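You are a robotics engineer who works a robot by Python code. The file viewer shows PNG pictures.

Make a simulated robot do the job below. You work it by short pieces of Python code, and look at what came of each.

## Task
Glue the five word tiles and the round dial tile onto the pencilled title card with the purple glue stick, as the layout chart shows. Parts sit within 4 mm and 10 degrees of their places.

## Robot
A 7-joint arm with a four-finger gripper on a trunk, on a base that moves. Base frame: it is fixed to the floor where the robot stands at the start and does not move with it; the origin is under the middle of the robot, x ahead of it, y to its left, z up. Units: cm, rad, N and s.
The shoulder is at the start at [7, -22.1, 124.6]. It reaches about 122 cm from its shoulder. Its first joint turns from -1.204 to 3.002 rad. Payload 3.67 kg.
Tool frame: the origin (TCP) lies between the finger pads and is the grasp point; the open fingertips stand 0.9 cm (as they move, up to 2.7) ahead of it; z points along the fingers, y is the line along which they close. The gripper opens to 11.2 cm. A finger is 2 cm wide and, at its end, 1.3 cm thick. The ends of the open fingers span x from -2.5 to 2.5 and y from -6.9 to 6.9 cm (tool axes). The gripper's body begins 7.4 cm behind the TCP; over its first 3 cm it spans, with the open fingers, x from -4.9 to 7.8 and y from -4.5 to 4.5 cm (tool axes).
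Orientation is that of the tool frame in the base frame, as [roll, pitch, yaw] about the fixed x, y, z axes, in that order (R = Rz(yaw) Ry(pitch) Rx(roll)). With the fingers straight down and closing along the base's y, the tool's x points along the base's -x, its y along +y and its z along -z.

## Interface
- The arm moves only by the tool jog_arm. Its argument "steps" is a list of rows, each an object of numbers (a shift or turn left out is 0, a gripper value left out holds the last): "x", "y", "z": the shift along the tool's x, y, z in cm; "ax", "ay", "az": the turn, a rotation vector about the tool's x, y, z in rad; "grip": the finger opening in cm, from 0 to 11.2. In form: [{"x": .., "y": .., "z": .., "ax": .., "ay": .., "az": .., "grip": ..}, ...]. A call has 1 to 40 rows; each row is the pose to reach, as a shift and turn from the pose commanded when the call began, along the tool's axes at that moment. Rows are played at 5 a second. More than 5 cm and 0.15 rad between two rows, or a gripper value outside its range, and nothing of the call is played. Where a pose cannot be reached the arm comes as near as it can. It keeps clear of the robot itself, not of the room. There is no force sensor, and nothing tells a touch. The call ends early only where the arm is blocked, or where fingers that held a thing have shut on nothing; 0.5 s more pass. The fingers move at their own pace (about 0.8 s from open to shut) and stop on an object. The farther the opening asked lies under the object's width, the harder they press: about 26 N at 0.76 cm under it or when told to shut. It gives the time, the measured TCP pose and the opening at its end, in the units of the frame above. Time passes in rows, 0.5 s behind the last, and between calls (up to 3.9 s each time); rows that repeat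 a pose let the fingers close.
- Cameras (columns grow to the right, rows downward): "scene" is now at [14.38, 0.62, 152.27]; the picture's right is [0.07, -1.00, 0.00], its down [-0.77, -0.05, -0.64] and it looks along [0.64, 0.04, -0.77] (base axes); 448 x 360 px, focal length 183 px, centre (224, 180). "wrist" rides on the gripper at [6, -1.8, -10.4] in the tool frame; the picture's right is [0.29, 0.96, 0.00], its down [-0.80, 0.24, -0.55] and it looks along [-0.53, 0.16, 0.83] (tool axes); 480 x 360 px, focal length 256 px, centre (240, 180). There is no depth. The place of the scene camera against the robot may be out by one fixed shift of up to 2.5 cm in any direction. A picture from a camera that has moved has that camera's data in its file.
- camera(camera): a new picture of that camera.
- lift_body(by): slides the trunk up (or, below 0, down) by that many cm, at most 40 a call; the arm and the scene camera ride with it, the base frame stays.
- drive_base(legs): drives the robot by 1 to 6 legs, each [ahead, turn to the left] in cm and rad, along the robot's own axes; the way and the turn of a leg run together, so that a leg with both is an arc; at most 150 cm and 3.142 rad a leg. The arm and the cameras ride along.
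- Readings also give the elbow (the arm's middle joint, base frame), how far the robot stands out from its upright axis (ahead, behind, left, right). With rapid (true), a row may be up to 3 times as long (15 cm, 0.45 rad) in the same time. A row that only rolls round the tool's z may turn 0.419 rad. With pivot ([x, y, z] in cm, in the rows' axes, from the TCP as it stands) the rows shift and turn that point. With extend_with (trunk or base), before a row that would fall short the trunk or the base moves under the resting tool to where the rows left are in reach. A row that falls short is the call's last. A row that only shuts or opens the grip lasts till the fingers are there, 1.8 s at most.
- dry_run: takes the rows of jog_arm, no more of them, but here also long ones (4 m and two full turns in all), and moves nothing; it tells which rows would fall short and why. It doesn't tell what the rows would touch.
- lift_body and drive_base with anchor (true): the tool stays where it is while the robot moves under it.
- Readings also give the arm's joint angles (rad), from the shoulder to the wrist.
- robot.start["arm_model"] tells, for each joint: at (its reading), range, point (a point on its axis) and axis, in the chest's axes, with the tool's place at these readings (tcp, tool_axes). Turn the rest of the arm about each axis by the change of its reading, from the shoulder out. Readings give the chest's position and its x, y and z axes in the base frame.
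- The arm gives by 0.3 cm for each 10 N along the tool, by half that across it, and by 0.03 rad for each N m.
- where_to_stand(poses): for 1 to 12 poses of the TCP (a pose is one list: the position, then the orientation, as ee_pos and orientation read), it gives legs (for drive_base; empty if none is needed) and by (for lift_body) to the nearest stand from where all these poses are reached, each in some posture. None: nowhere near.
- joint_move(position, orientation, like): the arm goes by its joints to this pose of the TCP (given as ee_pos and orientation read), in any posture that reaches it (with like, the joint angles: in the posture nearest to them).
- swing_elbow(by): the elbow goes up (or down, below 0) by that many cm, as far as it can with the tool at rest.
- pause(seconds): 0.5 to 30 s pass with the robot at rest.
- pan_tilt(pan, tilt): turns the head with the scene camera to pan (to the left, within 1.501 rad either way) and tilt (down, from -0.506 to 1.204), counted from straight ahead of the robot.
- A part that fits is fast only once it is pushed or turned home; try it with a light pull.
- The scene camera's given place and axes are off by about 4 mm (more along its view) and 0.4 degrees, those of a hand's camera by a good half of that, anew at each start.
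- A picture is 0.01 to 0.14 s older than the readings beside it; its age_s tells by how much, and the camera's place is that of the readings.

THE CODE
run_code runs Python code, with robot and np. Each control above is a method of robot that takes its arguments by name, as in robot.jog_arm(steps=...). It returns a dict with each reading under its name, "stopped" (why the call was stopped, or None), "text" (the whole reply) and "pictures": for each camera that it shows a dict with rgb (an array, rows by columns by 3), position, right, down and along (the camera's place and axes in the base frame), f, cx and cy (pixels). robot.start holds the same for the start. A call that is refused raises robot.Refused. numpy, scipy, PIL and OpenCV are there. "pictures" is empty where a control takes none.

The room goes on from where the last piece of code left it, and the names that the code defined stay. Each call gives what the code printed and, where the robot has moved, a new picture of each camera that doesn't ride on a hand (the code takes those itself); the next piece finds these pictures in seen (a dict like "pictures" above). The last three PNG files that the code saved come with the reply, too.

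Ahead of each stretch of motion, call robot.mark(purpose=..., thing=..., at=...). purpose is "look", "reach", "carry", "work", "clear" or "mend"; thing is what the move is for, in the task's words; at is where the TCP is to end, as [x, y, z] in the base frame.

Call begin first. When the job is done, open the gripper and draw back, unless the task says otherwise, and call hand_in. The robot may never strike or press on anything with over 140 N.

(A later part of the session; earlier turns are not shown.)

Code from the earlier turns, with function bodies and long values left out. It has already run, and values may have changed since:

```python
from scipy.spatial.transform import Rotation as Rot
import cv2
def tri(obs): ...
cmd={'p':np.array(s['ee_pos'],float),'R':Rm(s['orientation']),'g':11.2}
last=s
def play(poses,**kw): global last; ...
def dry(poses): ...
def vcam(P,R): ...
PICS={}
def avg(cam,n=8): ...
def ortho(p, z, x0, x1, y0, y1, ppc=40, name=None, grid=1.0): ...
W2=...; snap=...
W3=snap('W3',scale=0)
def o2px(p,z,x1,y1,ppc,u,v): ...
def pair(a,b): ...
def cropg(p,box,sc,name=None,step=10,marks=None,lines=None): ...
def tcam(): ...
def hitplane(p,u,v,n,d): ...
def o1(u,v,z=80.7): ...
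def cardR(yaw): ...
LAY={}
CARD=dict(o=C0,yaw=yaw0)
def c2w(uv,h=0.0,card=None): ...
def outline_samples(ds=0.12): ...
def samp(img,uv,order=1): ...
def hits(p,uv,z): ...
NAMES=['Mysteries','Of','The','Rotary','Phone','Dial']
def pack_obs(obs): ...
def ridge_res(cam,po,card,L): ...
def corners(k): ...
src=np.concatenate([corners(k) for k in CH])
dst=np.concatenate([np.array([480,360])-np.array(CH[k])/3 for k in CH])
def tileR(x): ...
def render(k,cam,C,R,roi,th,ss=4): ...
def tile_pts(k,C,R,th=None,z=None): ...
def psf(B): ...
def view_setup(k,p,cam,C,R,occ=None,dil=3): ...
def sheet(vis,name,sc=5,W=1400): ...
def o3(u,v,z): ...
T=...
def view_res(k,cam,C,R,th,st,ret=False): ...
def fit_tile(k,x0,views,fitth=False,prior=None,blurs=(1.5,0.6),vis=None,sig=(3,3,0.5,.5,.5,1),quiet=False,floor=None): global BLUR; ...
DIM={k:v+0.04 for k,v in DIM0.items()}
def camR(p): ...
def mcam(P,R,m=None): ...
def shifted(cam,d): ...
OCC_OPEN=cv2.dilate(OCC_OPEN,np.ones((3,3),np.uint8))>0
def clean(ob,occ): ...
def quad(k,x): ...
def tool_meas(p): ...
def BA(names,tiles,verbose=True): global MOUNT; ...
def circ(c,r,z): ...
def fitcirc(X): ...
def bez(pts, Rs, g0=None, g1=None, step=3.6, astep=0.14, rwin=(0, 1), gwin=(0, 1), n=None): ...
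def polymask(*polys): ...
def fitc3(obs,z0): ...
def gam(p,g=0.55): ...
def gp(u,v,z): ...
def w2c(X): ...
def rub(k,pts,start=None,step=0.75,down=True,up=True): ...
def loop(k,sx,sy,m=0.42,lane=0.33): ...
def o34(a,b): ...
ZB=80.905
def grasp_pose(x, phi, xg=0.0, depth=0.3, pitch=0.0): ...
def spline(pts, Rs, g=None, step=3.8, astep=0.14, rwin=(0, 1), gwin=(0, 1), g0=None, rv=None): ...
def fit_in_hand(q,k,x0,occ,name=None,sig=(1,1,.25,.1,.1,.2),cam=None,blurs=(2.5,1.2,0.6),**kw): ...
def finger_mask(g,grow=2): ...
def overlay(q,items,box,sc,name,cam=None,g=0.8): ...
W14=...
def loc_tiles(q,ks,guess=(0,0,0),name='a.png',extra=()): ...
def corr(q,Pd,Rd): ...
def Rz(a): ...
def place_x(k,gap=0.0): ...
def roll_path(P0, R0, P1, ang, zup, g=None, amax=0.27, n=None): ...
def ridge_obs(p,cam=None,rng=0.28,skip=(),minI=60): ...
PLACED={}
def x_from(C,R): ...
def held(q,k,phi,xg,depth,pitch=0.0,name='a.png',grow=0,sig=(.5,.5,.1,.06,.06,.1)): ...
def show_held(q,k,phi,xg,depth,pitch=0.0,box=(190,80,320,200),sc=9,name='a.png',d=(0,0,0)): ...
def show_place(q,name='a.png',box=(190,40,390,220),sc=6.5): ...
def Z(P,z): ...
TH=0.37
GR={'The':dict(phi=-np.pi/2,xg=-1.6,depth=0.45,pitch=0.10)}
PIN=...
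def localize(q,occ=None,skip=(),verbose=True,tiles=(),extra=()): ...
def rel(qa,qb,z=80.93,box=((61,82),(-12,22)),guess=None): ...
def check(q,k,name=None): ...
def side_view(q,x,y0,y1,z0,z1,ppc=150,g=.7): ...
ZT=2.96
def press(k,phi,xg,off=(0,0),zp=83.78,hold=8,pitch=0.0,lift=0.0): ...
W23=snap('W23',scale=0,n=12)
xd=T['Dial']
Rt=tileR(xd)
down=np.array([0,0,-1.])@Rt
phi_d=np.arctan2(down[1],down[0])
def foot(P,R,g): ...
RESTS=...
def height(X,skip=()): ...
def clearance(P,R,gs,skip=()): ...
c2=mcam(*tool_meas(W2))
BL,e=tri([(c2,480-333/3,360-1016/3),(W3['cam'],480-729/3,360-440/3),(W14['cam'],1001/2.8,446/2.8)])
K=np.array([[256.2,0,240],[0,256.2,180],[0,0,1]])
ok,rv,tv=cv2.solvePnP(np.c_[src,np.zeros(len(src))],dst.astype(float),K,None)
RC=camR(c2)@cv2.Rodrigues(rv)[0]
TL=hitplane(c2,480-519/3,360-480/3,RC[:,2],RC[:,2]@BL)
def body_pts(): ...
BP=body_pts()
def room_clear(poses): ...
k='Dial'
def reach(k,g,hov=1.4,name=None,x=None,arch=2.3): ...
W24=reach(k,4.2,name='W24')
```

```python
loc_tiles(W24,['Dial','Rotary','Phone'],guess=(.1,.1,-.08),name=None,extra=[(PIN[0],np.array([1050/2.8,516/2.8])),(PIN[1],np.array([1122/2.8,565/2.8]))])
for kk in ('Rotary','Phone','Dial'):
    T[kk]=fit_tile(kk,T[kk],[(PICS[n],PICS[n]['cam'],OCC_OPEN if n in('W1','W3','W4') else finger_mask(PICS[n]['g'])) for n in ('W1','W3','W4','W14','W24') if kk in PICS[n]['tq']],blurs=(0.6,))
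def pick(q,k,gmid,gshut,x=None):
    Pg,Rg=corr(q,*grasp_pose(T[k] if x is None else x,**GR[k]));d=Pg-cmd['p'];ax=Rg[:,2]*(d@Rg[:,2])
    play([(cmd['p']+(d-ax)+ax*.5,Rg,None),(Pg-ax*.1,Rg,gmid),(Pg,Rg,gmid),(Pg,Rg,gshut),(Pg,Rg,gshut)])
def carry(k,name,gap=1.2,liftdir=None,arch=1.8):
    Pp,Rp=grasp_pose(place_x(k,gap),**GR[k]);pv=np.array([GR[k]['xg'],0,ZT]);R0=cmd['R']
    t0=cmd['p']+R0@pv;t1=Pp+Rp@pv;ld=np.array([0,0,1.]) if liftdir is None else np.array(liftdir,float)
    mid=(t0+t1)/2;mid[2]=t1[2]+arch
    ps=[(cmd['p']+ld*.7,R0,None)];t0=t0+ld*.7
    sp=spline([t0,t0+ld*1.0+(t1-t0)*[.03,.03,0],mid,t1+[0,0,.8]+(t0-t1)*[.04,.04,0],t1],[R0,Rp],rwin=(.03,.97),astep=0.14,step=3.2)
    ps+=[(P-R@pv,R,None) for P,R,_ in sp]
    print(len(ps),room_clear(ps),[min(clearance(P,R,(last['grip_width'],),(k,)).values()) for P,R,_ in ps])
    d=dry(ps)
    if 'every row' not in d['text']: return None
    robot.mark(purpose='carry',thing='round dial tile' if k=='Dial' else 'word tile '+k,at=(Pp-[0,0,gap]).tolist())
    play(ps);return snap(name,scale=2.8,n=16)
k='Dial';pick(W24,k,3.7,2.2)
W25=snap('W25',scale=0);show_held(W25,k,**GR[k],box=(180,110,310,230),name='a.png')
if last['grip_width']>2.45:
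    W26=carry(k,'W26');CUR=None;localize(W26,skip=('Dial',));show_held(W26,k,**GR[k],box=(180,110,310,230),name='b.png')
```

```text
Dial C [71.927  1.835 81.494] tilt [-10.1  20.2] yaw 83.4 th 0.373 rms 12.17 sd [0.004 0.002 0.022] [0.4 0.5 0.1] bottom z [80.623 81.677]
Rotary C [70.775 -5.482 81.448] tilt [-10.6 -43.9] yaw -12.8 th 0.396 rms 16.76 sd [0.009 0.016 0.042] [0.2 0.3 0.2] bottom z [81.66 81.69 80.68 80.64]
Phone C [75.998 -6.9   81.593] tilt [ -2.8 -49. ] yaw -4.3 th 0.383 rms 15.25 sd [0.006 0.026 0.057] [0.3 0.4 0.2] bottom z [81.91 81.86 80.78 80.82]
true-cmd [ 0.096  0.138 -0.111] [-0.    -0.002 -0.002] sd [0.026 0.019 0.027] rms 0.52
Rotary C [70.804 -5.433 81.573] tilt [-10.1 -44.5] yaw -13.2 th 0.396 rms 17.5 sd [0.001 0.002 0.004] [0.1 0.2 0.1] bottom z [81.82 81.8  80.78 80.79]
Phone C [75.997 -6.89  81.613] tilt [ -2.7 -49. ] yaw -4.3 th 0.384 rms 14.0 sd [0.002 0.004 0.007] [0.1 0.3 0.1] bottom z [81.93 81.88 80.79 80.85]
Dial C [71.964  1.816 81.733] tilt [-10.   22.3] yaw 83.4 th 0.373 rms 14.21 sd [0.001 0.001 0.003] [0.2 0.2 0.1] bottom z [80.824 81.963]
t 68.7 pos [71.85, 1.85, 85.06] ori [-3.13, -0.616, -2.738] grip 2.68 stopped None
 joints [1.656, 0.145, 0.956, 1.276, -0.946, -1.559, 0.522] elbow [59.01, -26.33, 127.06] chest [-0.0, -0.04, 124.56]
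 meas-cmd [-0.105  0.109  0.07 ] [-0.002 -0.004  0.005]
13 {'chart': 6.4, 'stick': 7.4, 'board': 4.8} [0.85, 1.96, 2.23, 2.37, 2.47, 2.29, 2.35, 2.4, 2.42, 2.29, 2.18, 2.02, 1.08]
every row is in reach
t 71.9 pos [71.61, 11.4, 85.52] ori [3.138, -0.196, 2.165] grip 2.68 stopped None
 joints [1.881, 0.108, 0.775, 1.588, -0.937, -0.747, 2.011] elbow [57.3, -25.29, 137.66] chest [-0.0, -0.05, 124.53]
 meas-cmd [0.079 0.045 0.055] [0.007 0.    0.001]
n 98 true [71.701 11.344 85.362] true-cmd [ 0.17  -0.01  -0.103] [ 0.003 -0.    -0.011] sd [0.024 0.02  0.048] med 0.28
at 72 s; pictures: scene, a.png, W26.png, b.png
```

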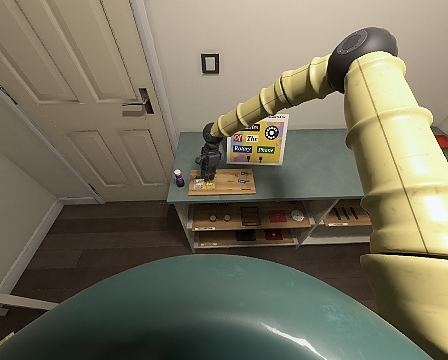

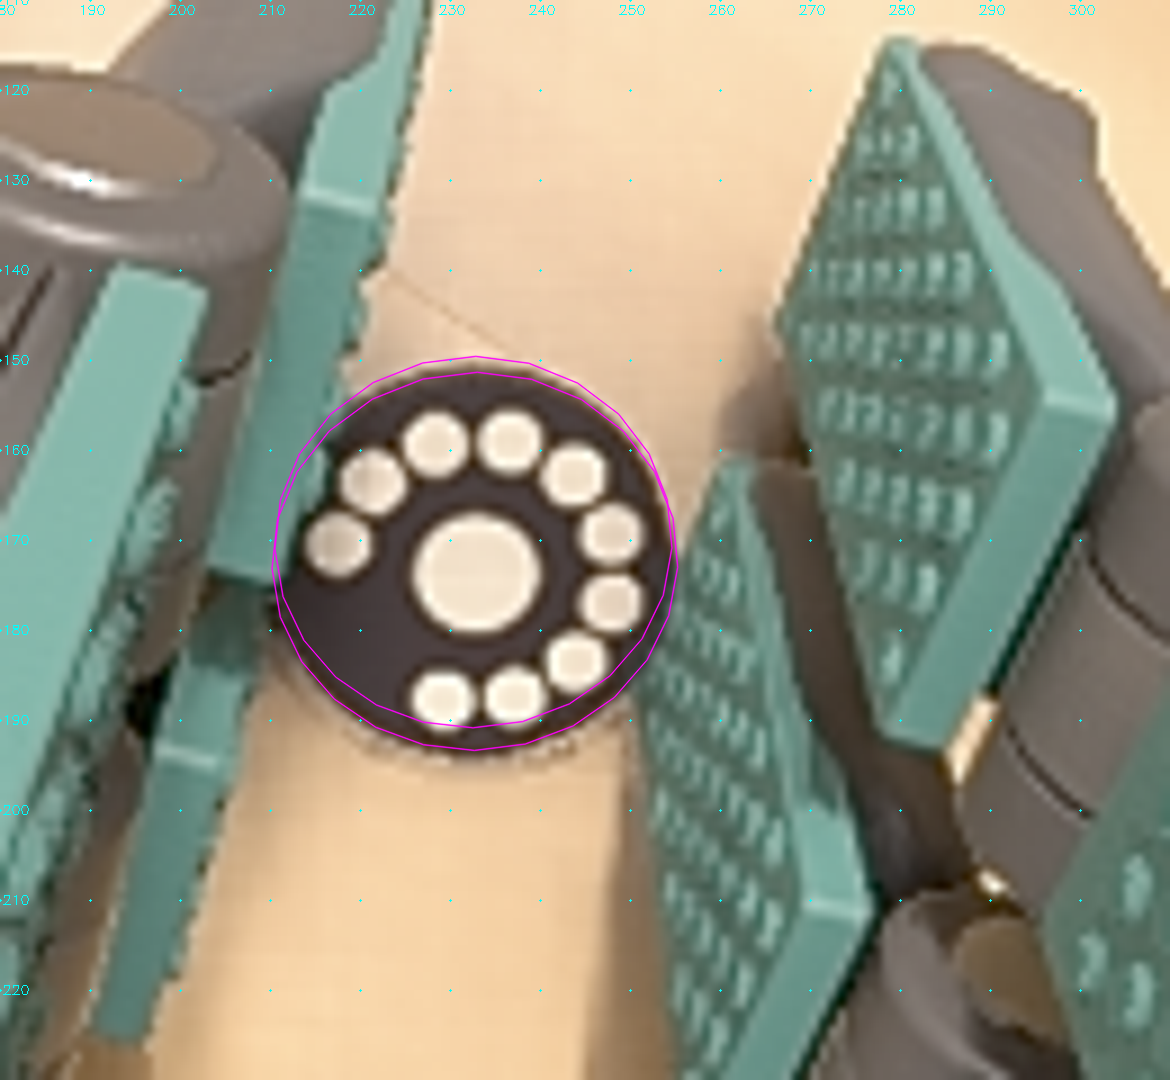

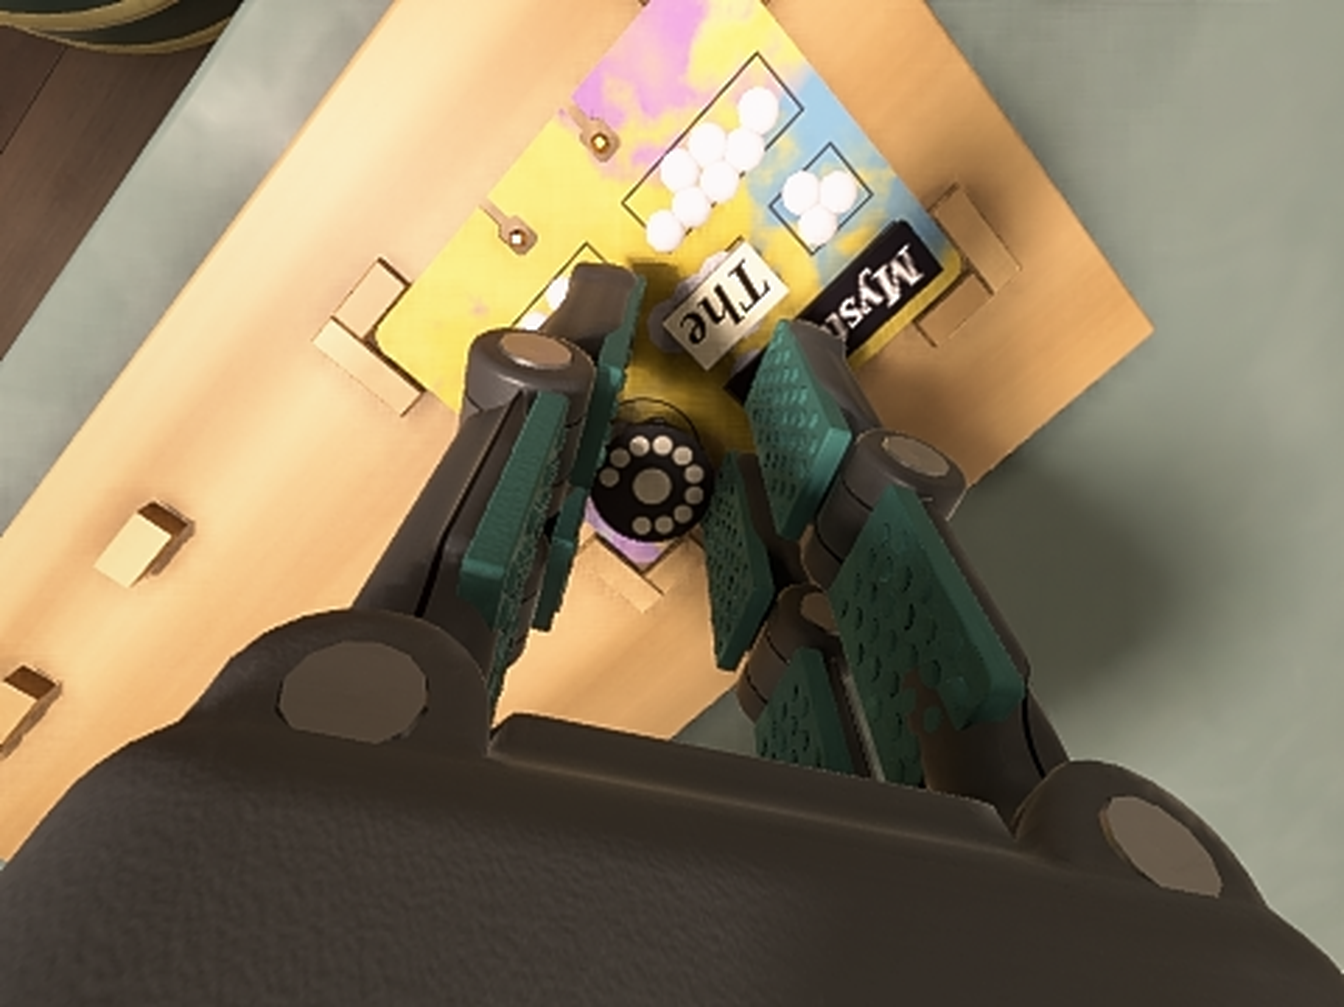

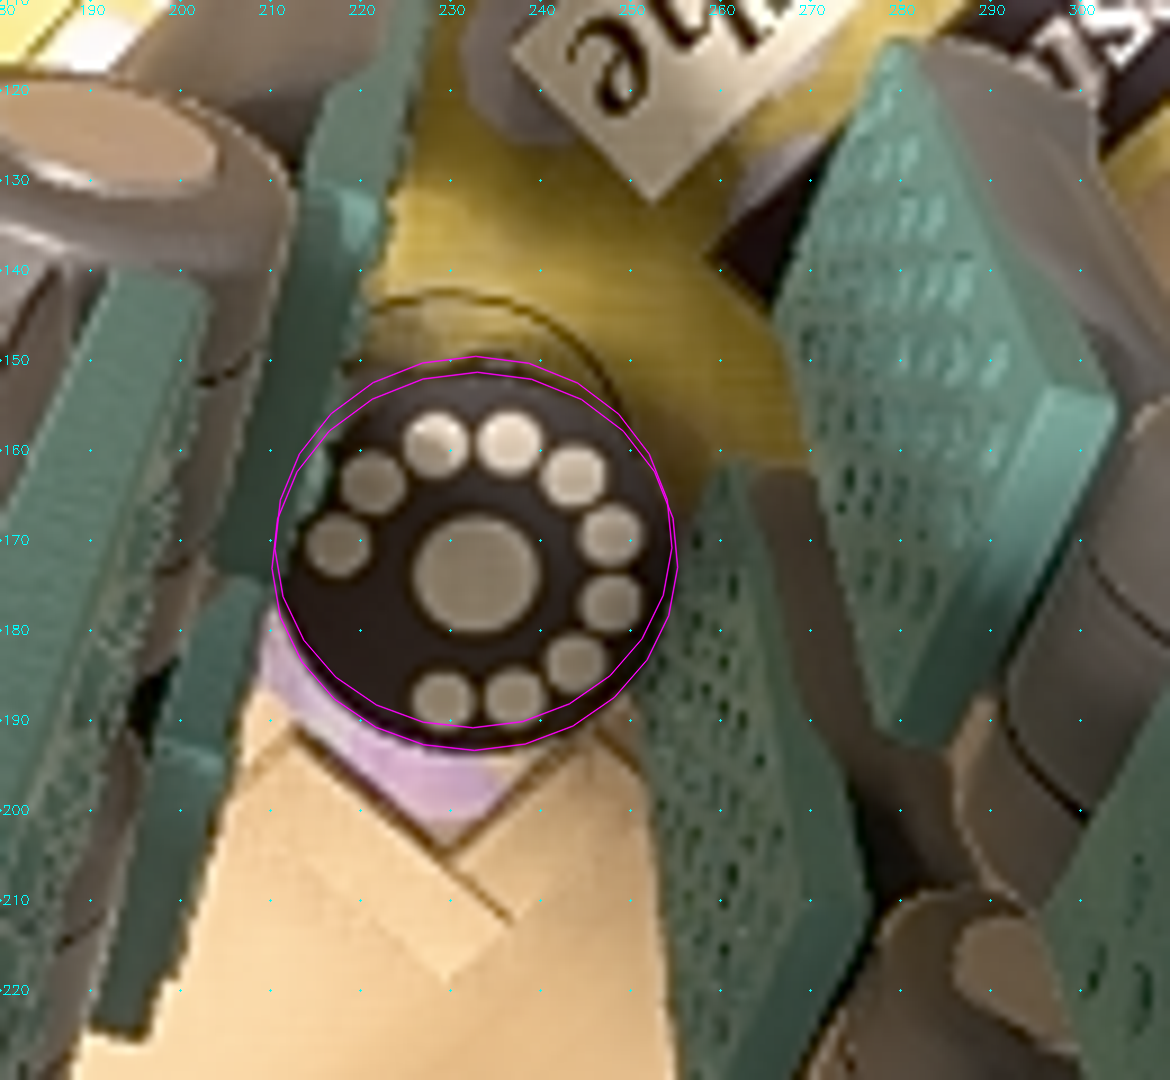

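```python
def put(q,k,gap,gopen,G=None,duv=(0,0)):
    x=place_x(k,gap);x[:3]+=cardR(CARD['yaw'])@np.r_[duv,0]
    Pd,Rd=grasp_pose(x,**(G or GR[k]));print(clearance(Pd,Rd,(last['grip_width'],gopen),(k,)))
    Pp,Rp=corr(q,Pd,Rd)
    play([(cmd['p']+(Pp-cmd['p'])*[1,1,.4],Rp,None),(Pp+[0,0,.2],Rp,None),(Pp,Rp,None),(Pp,Rp,None),(Pp,Rp,gopen)])
check(W26,'The');check(W26,'Mysteries')
k=CUR='Dial';put(W26,k,0.12,3.35)
W27=snap('W27',scale=0,n=12);W27['contact']=True
localize(W27);show_place(W27,box=(170,10,380,210),sc=6);xD=check(W27,k,'b.png')
```

```text
The off (u,v) cm [0.04 0.05] turn deg 0.0
Mysteries off (u,v) cm [-0.07 -0.02] turn deg -0.8
{'card': -0.0, 'The': 0.43, 'Mysteries': 0.2, 'board': 0.08}
t 73.4 pos [71.3, 11.34, 84.41] ori [-3.139, -0.187, 2.173] grip 3.33 stopped None
 joints [1.874, 0.098, 0.763, 1.587, -0.941, -0.74, 2.007] elbow [57.29, -24.79, 137.79] chest [0.01, -0.02, 124.55]
 meas-cmd [-0.061 -0.025 -0.078] [-0.001 -0.    -0.   ]
n 97 true [71.35  11.355 84.33 ] true-cmd [-0.011 -0.011 -0.158] [-0.    -0.001 -0.011] sd [0.02  0.016 0.044] med 0.29
Dial off (u,v) cm [ 0.12 -0.07] turn deg 1.7
at 73 s; pictures: scene, a.png, b.png
```

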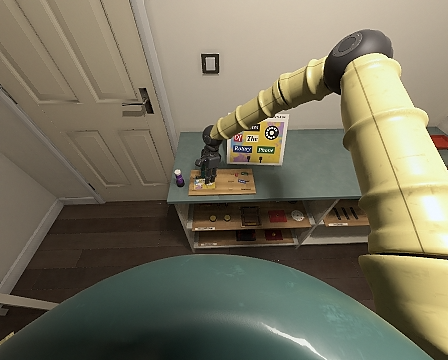

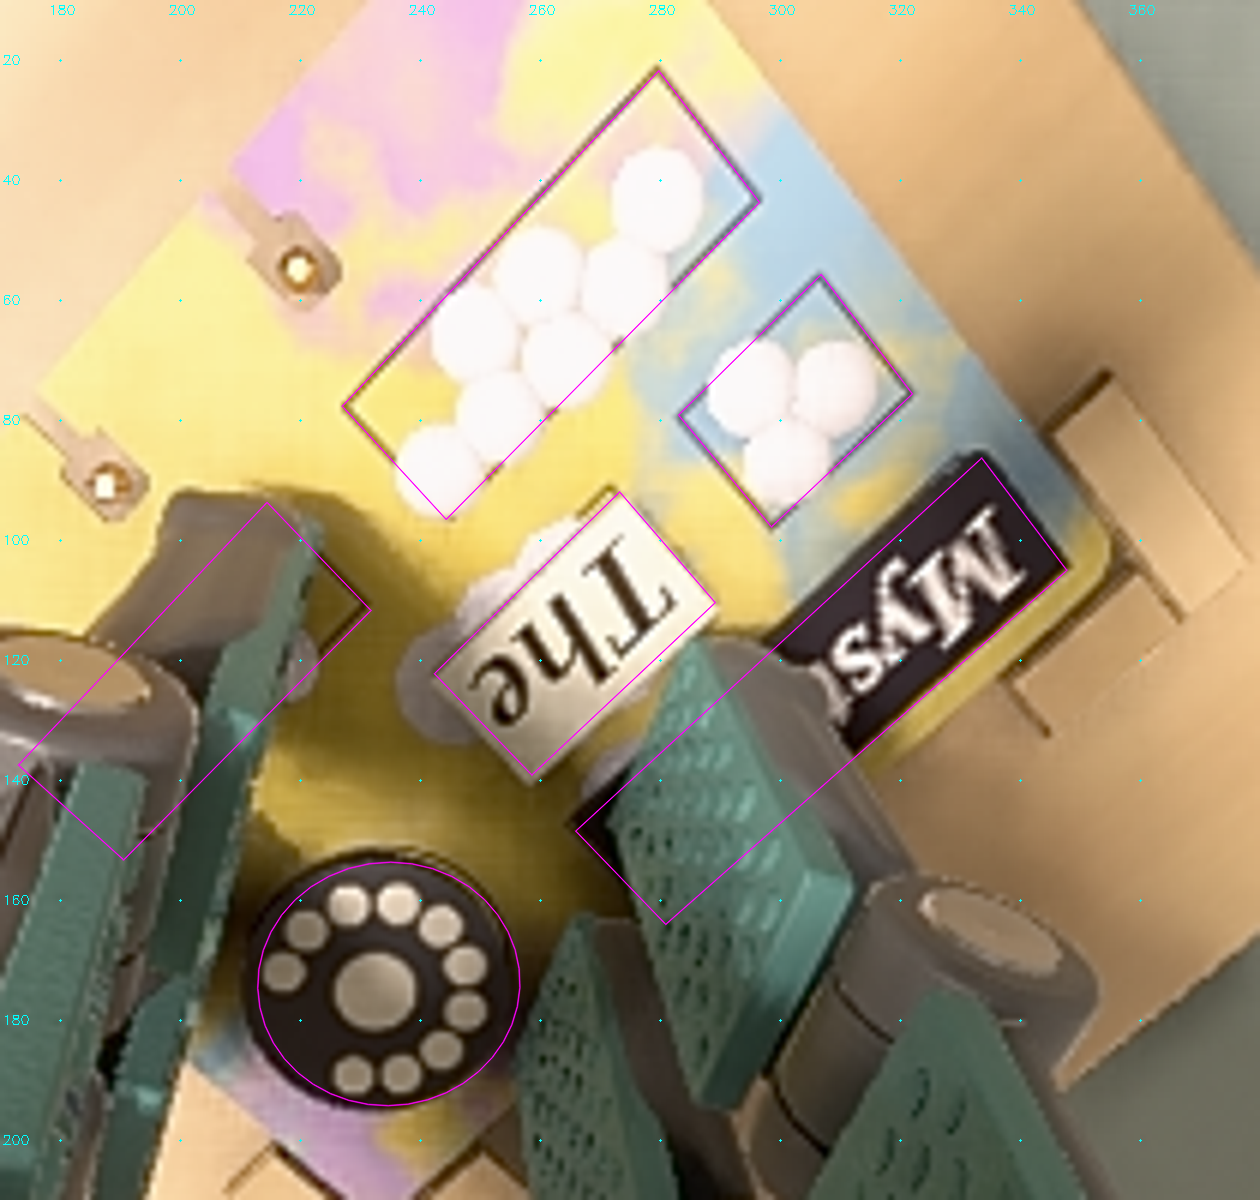

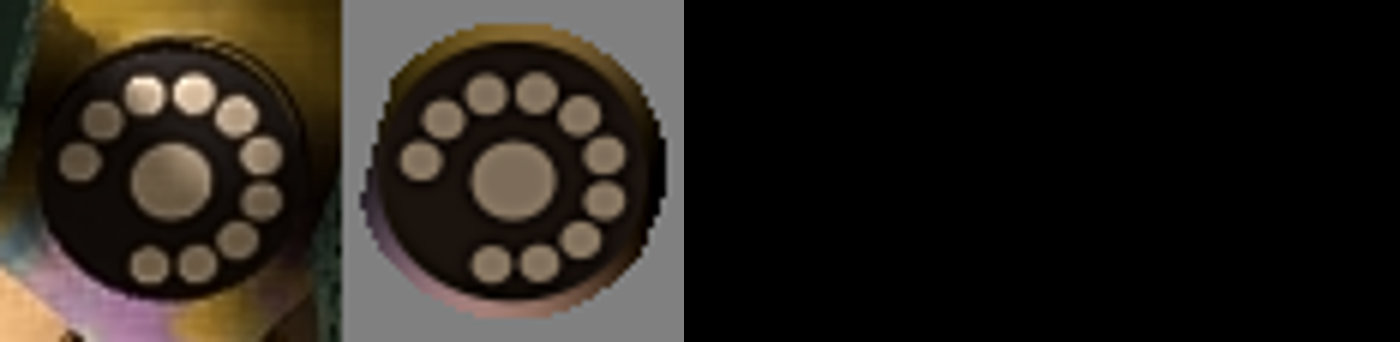

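```python
PLACED['Dial']=np.r_[xD[:2],CARD['o'][2]+TH,0,0,xD[5]]
PLACED['Mysteries']=np.r_[c2w(LAY['Mysteries'][:2]+[-0.09,-0.02],TH),0,0,CARD['yaw']-np.radians(.75)]
PLACED['The']=np.r_[c2w(LAY['The'][:2]+[0.035,0.055],TH),0,0,CARD['yaw']-np.radians(.1)]
press('Dial',GR['Dial']['phi'],0.4,zp=83.8)
W28=snap('W28',scale=0,n=12);W28['contact']=True;localize(W28);show_place(W28,box=(170,10,380,210),sc=5)
for k in ('Rotary','Phone'):
    for xg,pitch in ((2.0,0),(2.05,-0.05),(2.05,-0.1)):
        G=dict(phi=-np.pi/2,xg=xg,depth=0.33,pitch=pitch);w=DIM[k][0];pp=grasp_pose(T[k],**G)
        print(k,xg,pitch,room_clear([pp]),clearance(*pp,(w,w+.5,w+1),(k,)),clearance(*grasp_pose(place_x(k),**G),(w,w+.6),(k,)))
    dry([(cmd['p']+[0,0,3],cmd['R'],None),(pp[0]+[-1,0,1],pp[1],None),(pp[0],pp[1],None)])
```

```text
t 76.3 pos [72.27, 9.85, 84.21] ori [-3.14, 0.0, 2.191] grip 0.0 stopped None
 joints [1.941, -0.003, 0.665, 1.595, -1.028, -0.737, 2.119] elbow [56.45, -19.77, 140.61] chest [-0.09, -0.08, 124.65]
 meas-cmd [-0.11  -0.049  0.41 ] [-0.001  0.001 -0.002]
n 112 true [72.411  9.941 84.084] true-cmd [0.031 0.042 0.284] [-0.002  0.001 -0.002] sd [0.014 0.014 0.028] med 0.29
Rotary 2.0 0 {'chart': 15.0, 'stick': 23.1, 'board': 3.3} {'rest': 0.61, 'Of': 2.86, 'board': -0.01} {'bracket': -0.12, 'The': -0.33, 'board': 0.12, 'card': 0.04, 'Mysteries': -0.33}
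Rotary 2.05 -0.05 {'chart': 15.3, 'stick': 23.1, 'board': 3.0} {'rest': 0.69, 'Of': 3.18, 'board': 0.01} {'bracket': 0.08, 'The': -0.25, 'board': 0.1, 'card': 0.01, 'Mysteries': -0.15}
Rotary 2.05 -0.1 {'chart': 15.6, 'stick': 23.1, 'board': 2.4} {'rest': 0.73, 'Of': 3.46, 'board': -0.01} {'bracket': 0.28, 'The': -0.17, 'board': 0.07, 'card': -0.01, 'Mysteries': 0.04}
every row is in reach
Phone 2.0 0 {'chart': 11.6, 'stick': 25.3, 'board': 2.8} {'Of': -0.24, 'board': -0.02} {'Dial': -0.33, 'bracket': -0.12, 'The': -0.33, 'board': 0.12, 'card': 0.04, 'Mysteries': -0.33}
Phone 2.05 -0.05 {'chart': 11.8, 'stick': 25.3, 'board': 2.3} {'Of': -0.22, 'board': 0.0} {'Dial': -0.21, 'bracket': 0.07, 'The': -0.26, 'board': 0.1, 'card': 0.01, 'Mysteries': -0.16}
Phone 2.05 -0.1 {'chart': 12.1, 'stick': 25.3, 'board': 1.7} {'Of': -0.24, 'board': -0.01} {'Dial': -0.08, 'bracket': 0.26, 'The': -0.19, 'board': 0.07, 'card': -0.01, 'Mysteries': 0.02}
every row is in reach
at 76 s; pictures: scene, a.png
```

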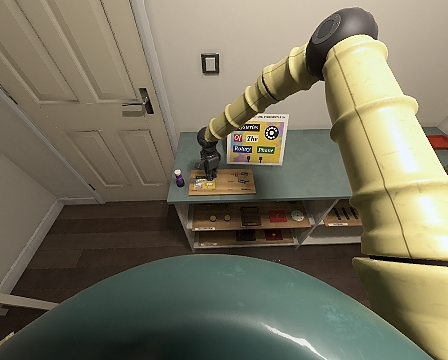

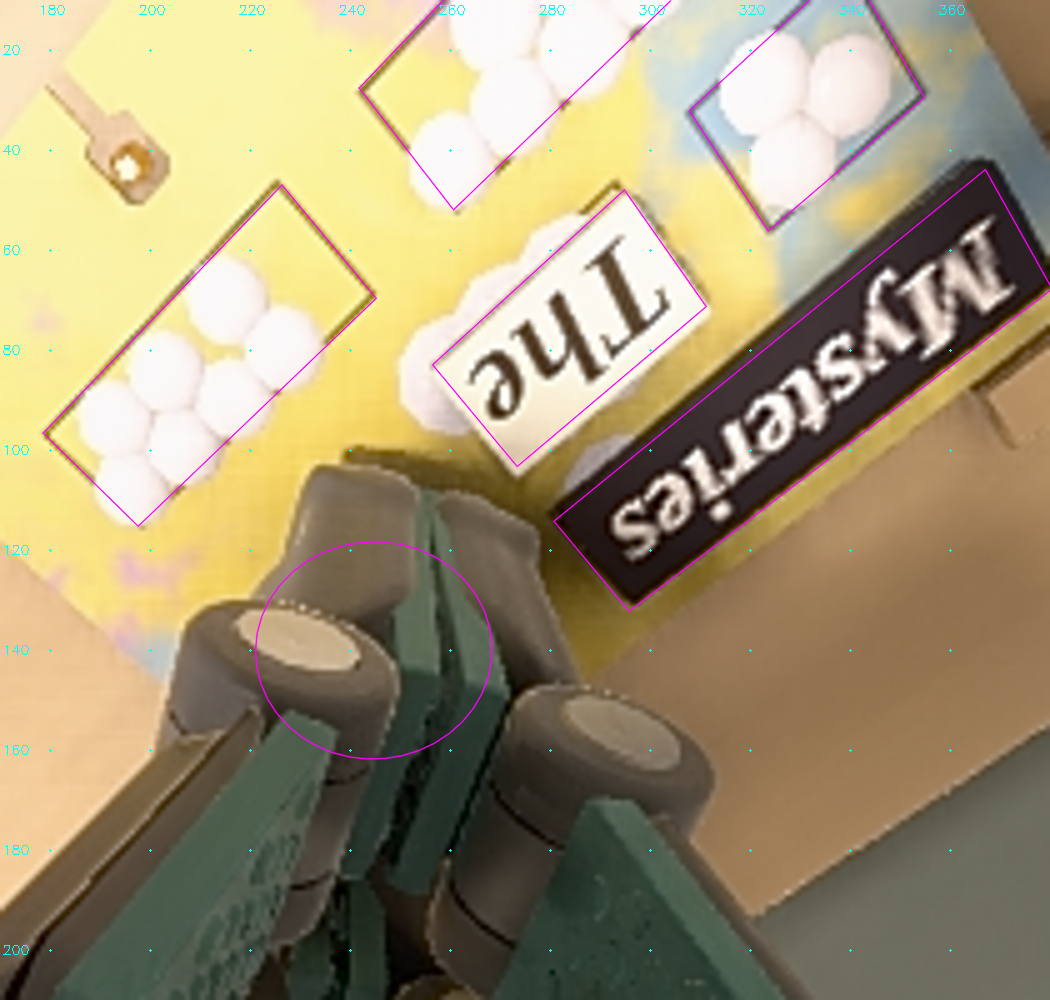

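```python
k='Of';xo=np.r_[T[k][:2],ZB+0.35,0,0,T[k][5]]
for phi in (0,90,180,270):
    w=DIM[k][1] if phi%180==0 else DIM[k][0]
    for sgn in (1,-1):
        best=None
        for pd in range(0,36,2):
            for xg in (1.6,1.8,2.0,2.2,2.4):
                pt=np.radians(pd);dep=0.35-(2.6-xg)*np.sin(pt);G=dict(phi=np.radians(phi),xg=sgn*xg,depth=dep,pitch=-sgn*pt)
                c=clearance(*grasp_pose(xo,**G),(w,w+.5,w+1.0),(k,));c.pop('board')
                if best is None and min(list(c.values())+[9])>0.15:
                    P_,R_=grasp_pose(xo,**G);best=(pd,sgn*xg,round(dep,2),c,'yaw',np.degrees(np.arctan2(-R_[1,0],-R_[0,0])).round(0),clearance(*grasp_pose(place_x(k),**G),(w,w+.6),(k,)),room_clear([(P_,R_),grasp_pose(place_x(k),**G)]))
        print(phi,sgn,best)
```

```text
0 1 None
0 -1 None
90 1 (16, 1.6, np.float64(0.07), {'rest': 0.2}, 'yaw', np.float64(99.0), {'bracket': 1.08, 'card': 0.02, 'The': -0.3, 'board': 0.1}, {'chart': 6.5, 'stick': 2.8, 'board': 4.7})
90 -1 (10, -1.6, np.float64(0.18), {'rest': 0.19}, 'yaw', np.float64(99.0), {'bracket': 0.39, 'The': -0.28, 'board': 0.1, 'card': 0.02, 'Mysteries': 0.18}, {'chart': 6.9, 'stick': 2.6, 'board': 4.8})
180 1 None
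180 -1 None
270 1 (10, 1.6, np.float64(0.18), {'rest': 0.19}, 'yaw', np.float64(-81.0), {'bracket': 0.39, 'The': -0.28, 'board': 0.1, 'card': 0.02, 'Mysteries': 0.18}, {'chart': 6.9, 'stick': 2.6, 'board': 4.8})
270 -1 (16, -1.6, np.float64(0.07), {'rest': 0.2}, 'yaw', np.float64(-81.0), {'bracket': 1.08, 'card': 0.02, 'The': -0.3, 'board': 0.1}, {'chart': 6.5, 'stick': 2.8, 'board': 4.7})
at 76 s; pictures: none, as the robot has not moved
```

```python
k='Of';pt=np.radians(20);GR[k]=dict(phi=np.radians(270),xg=2.0,depth=0.35-0.5*np.sin(pt)+0.05,pitch=-pt)
def box_clear(P,R,gs,k2):
    X=np.concatenate([foot(P-R[:,2]*dz,R,g) for g in gs for dz in (0,.3,.6,1,1.5)]);l=(X-T[k2][:3])@tileR(T[k2]);w,h=DIM[k2]
    return round(float(np.linalg.norm(l-np.clip(l,[-w/2,-h/2,-TH],[w/2,h/2,0]),axis=1).min()),2)
print([box_clear(*grasp_pose(xo,**GR[k]),(1.7,2.2,3),k2) for k2 in ('Phone','Rotary')])
W29=reach(k,3.0,name='W29',x=xo)
if W29:
    loc_tiles(W29,['Of','Phone'],name='b.png')
    overlay(W29,[(k,T[k]) for k in ('Of','Phone','Rotary')],(110,50,330,220),6,'a.png',cam=W29['cam'])
```

```text
[0.0, 0.75]
8 {'chart': 6.9, 'stick': 6.1, 'board': 4.5} [0.38, 1.98, 2.68, 3.0, 3.03, 2.23, 1.58, 1.03] {'rest': 0.85, 'board': -0.08}
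every row is in reach
t 78.4 pos [75.62, -3.12, 85.89] ori [-3.14, 0.35, 1.731] grip 3.01 stopped None
 joints [2.054, -0.098, 0.428, 1.613, -1.011, -0.834, 2.552] elbow [53.98, -15.52, 145.83] chest [0.02, 0.05, 124.49]
 meas-cmd [ 0.101 -0.068  0.083] [-0.001  0.001  0.005]
Of C [75.456 -2.653 81.252] tilt [-0.   0.3] yaw -80.8 th 0.369 rms 5.57 sd [0.027 0.069 0.099] [1.3 1.4 0.9] bottom z [80.88 80.89 80.89 80.88]
Phone C [75.988 -6.881 81.631] tilt [ -2.3 -47.3] yaw -4.3 th 0.372 rms 11.68 sd [0.028 0.091 0.085] [0.5 0.9 0.3] bottom z [81.94 81.87 80.82 80.89]
true-cmd [ 0.049 -0.065  0.004] [-0.001 -0.001  0.001] sd [0.031 0.048 0.068] rms 0.37
at 78 s; pictures: scene, W29.png, b.png, a.png
```

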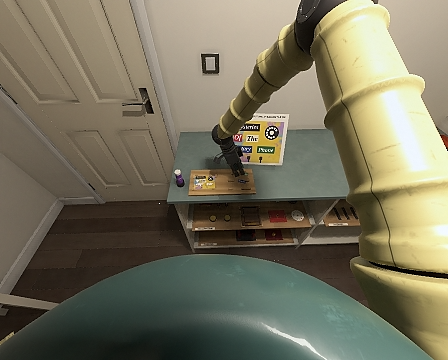

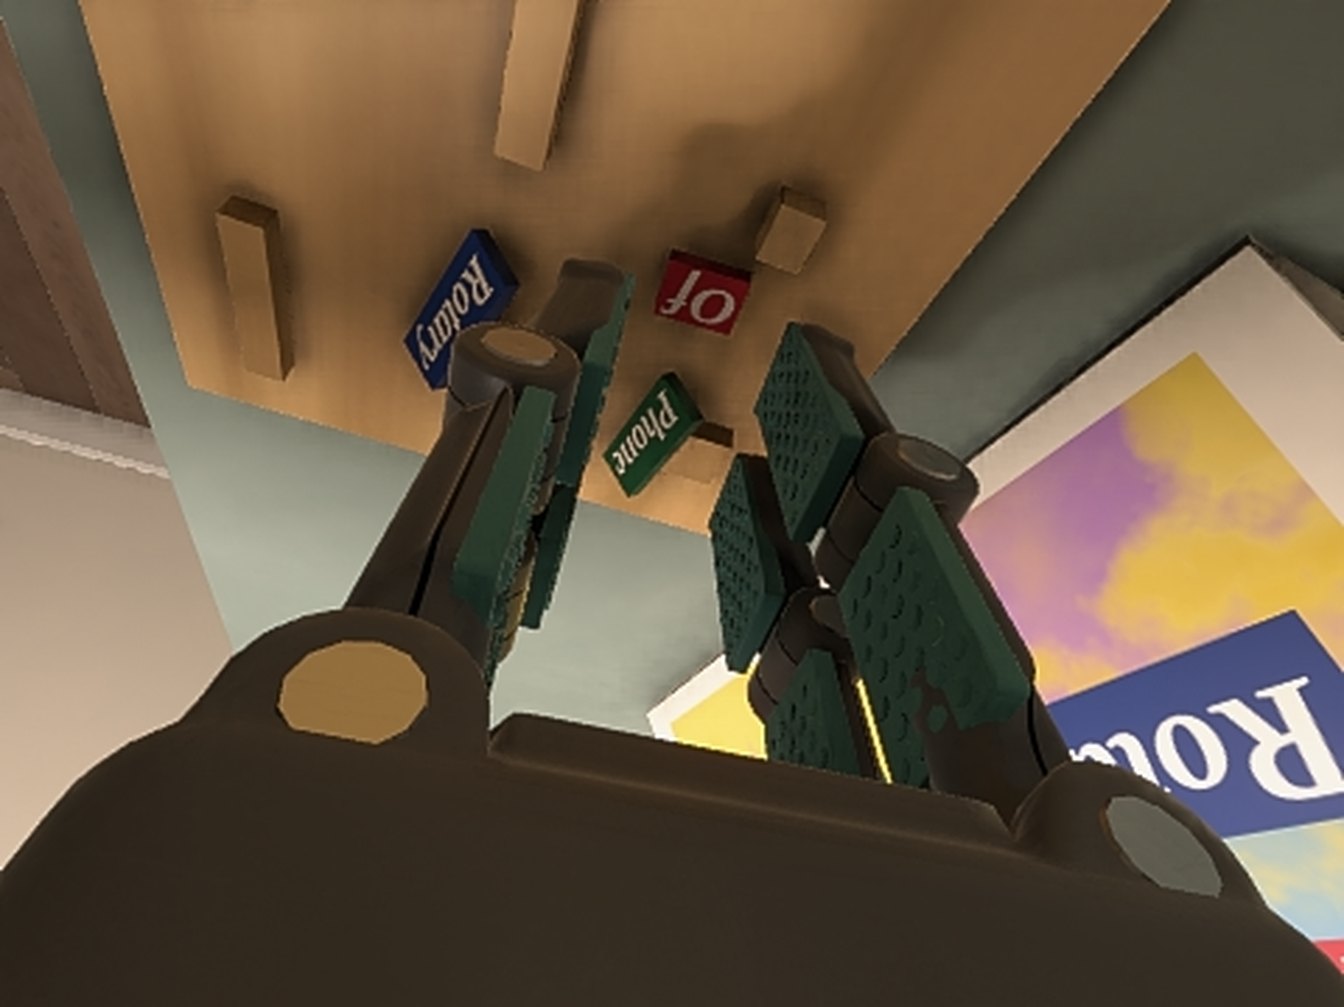

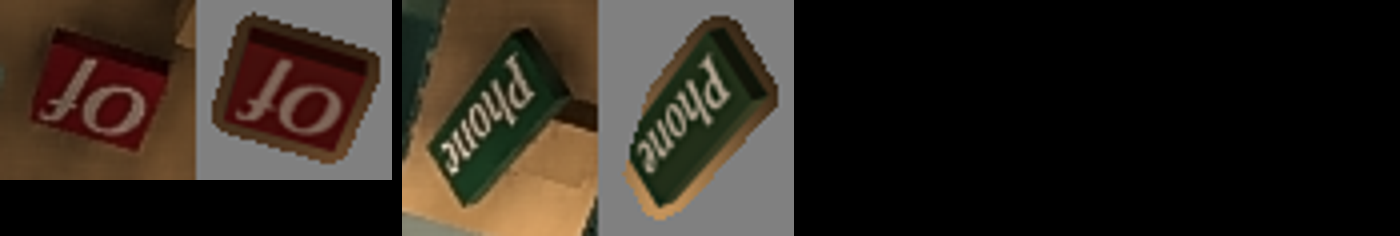

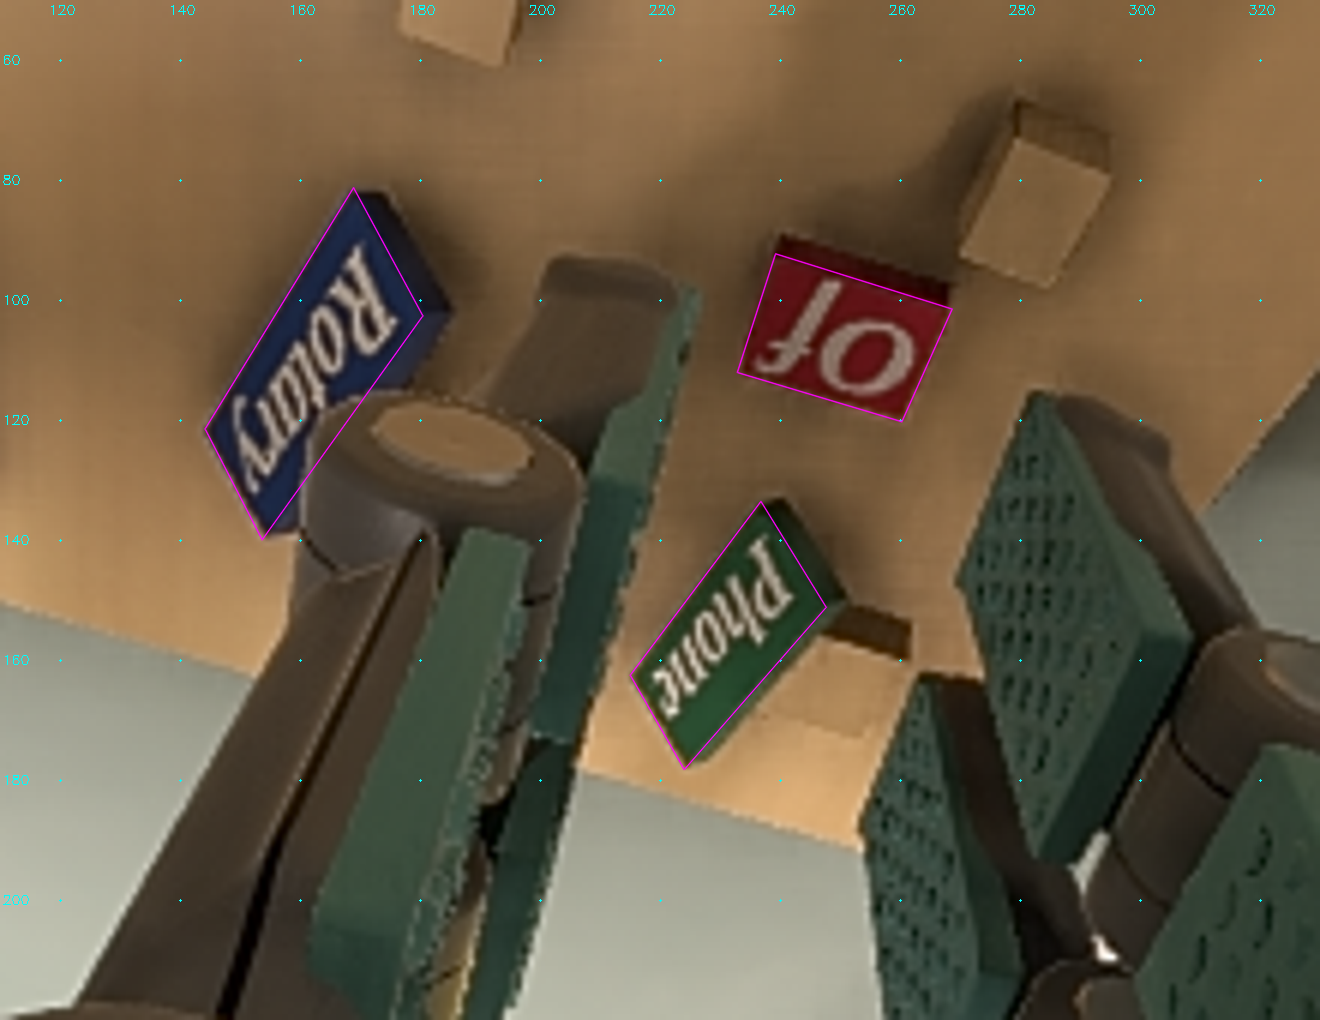

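```python
for pd in (20,22,24,26):
    for xg in (1.8,1.9,2.0):
        pt=np.radians(pd);G=dict(phi=np.radians(270),xg=xg,depth=0.35-(2.5-xg)*np.sin(pt)+0.02,pitch=-pt)
        print(pd,xg,round(G['depth'],2),box_clear(*grasp_pose(xo,**G),(1.7,2.2,3),'Phone'),clearance(*grasp_pose(xo,**G),(1.7,2.6),(k,)))
loc_tiles(W29,['Of','Phone'],name=None,extra=[(tile_pts('Rotary',T['Rotary'][:3],tileR(T['Rotary']))[0][i],np.array(uv)) for i,uv in ((3,(168.6,81.5)),(2,(143.8,121.6)))]+[(BL,np.array([1247/2.8,236/2.8]))])
```

```text
20 1.8 0.13 0.02 {'rest': 0.95, 'board': -0.05}
20 1.9 0.16 0.03 {'rest': 0.88, 'board': -0.05}
20 2.0 0.2 0.0 {'rest': 0.88, 'board': -0.05}
22 1.8 0.11 0.1 {'rest': 1.1, 'board': -0.06}
22 1.9 0.15 0.11 {'rest': 1.1, 'board': -0.06}
22 2.0 0.18 0.05 {'rest': 1.03, 'board': -0.06}
24 1.8 0.09 0.19 {'rest': 1.25, 'board': -0.06}
24 1.9 0.13 0.18 {'rest': 1.25, 'board': -0.06}
24 2.0 0.17 0.13 {'rest': 1.17, 'board': -0.06}
26 1.8 0.06 0.29 {'rest': 1.49, 'board': -0.06}
26 1.9 0.11 0.26 {'rest': 1.4, 'board': -0.06}
26 2.0 0.15 0.22 {'rest': 1.4, 'board': -0.06}
Of C [75.458 -2.642 81.272] tilt [ 0.  -0.3] yaw -80.9 th 0.369 rms 5.56 sd [0.028 0.069 0.1  ] [1.3 1.4 0.9] bottom z [80.91 80.9  80.9  80.91]
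Phone C [75.987 -6.876 81.644] tilt [ -2.2 -47.9] yaw -4.4 th 0.373 rms 11.64 sd [0.028 0.09  0.085] [0.5 0.9 0.3] bottom z [81.97 81.88 80.82 80.9 ]
true-cmd [-0.007 -0.056  0.047] [ 0.003 -0.012  0.001] sd [0.032 0.031 0.034] rms 0.91
at 78 s; pictures: none, as the robot has not moved
```

```python
loc_tiles(W29,['Of','Phone'],name=None,extra=[(tile_pts('Rotary',T['Rotary'][:3],tileR(T['Rotary']))[0][i],np.array(uv)) for i,uv in ((3,(168.6,81.5)),(2,(143.8,121.6)))])
k='Of';GR[k]=dict(phi=np.radians(270),xg=1.9,depth=0.16,pitch=-np.radians(24))
pick(W29,k,2.5,1.25,x=xo)
W30=snap('W30',scale=0);show_held(W30,k,**GR[k],box=(180,70,310,200),name='a.png')
if last['grip_width']>1.5:
    W31=carry(k,'W31',gap=1.4);CUR=None;localize(W31);show_held(W31,k,**GR[k],box=(190,70,320,190),name='b.png')
```

```text
Of C [75.46  -2.66  81.241] tilt [0.  0.2] yaw -80.9 th 0.369 rms 5.55 sd [0.027 0.069 0.099] [1.3 1.4 0.9] bottom z [80.87 80.87 80.88 80.87]
Phone C [75.99  -6.887 81.62 ] tilt [ -2.3 -47.4] yaw -4.3 th 0.372 rms 11.71 sd [0.027 0.089 0.083] [0.5 0.9 0.3] bottom z [81.93 81.86 80.81 80.88]
true-cmd [ 0.045 -0.073 -0.011] [-0.001 -0.003  0.   ] sd [0.03  0.036 0.049] rms 0.36
t 79.9 pos [75.47, -3.02, 84.72] ori [-3.14, 0.415, 1.731] grip 1.73 stopped None
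 joints [2.039, -0.15, 0.396, 1.592, -1.014, -0.855, 2.581] elbow [54.39, -13.17, 144.75] chest [0.02, 0.06, 124.49]
 meas-cmd [-0.025  0.101  0.137] [ 0.002 -0.001  0.005]
14 {'chart': 7.3, 'stick': 2.9, 'board': 5.1} [0.61, 1.25, 2.53, 2.84, 3.03, 3.14, 2.95, 2.75, 2.72, 2.66, 2.54, 2.33, 1.87, 0.96]
every row is in reach
t 83.2 pos [70.8, 16.87, 86.28] ori [3.137, 0.419, -3.071] grip 1.73 stopped None
 joints [2.073, -0.206, 0.609, 1.763, -1.733, -0.565, 1.955] elbow [52.77, -9.48, 146.19] chest [0.06, 0.01, 124.49]
 meas-cmd [-0.091  0.032  0.205] [ 0.004  0.    -0.002]
n 113 true [70.896 16.98  86.077] true-cmd [0.005 0.141 0.001] [ 0.002  0.    -0.004] sd [0.023 0.017 0.027] med 0.34
at 83 s; pictures: scene, a.png, W31.png, b.png
```

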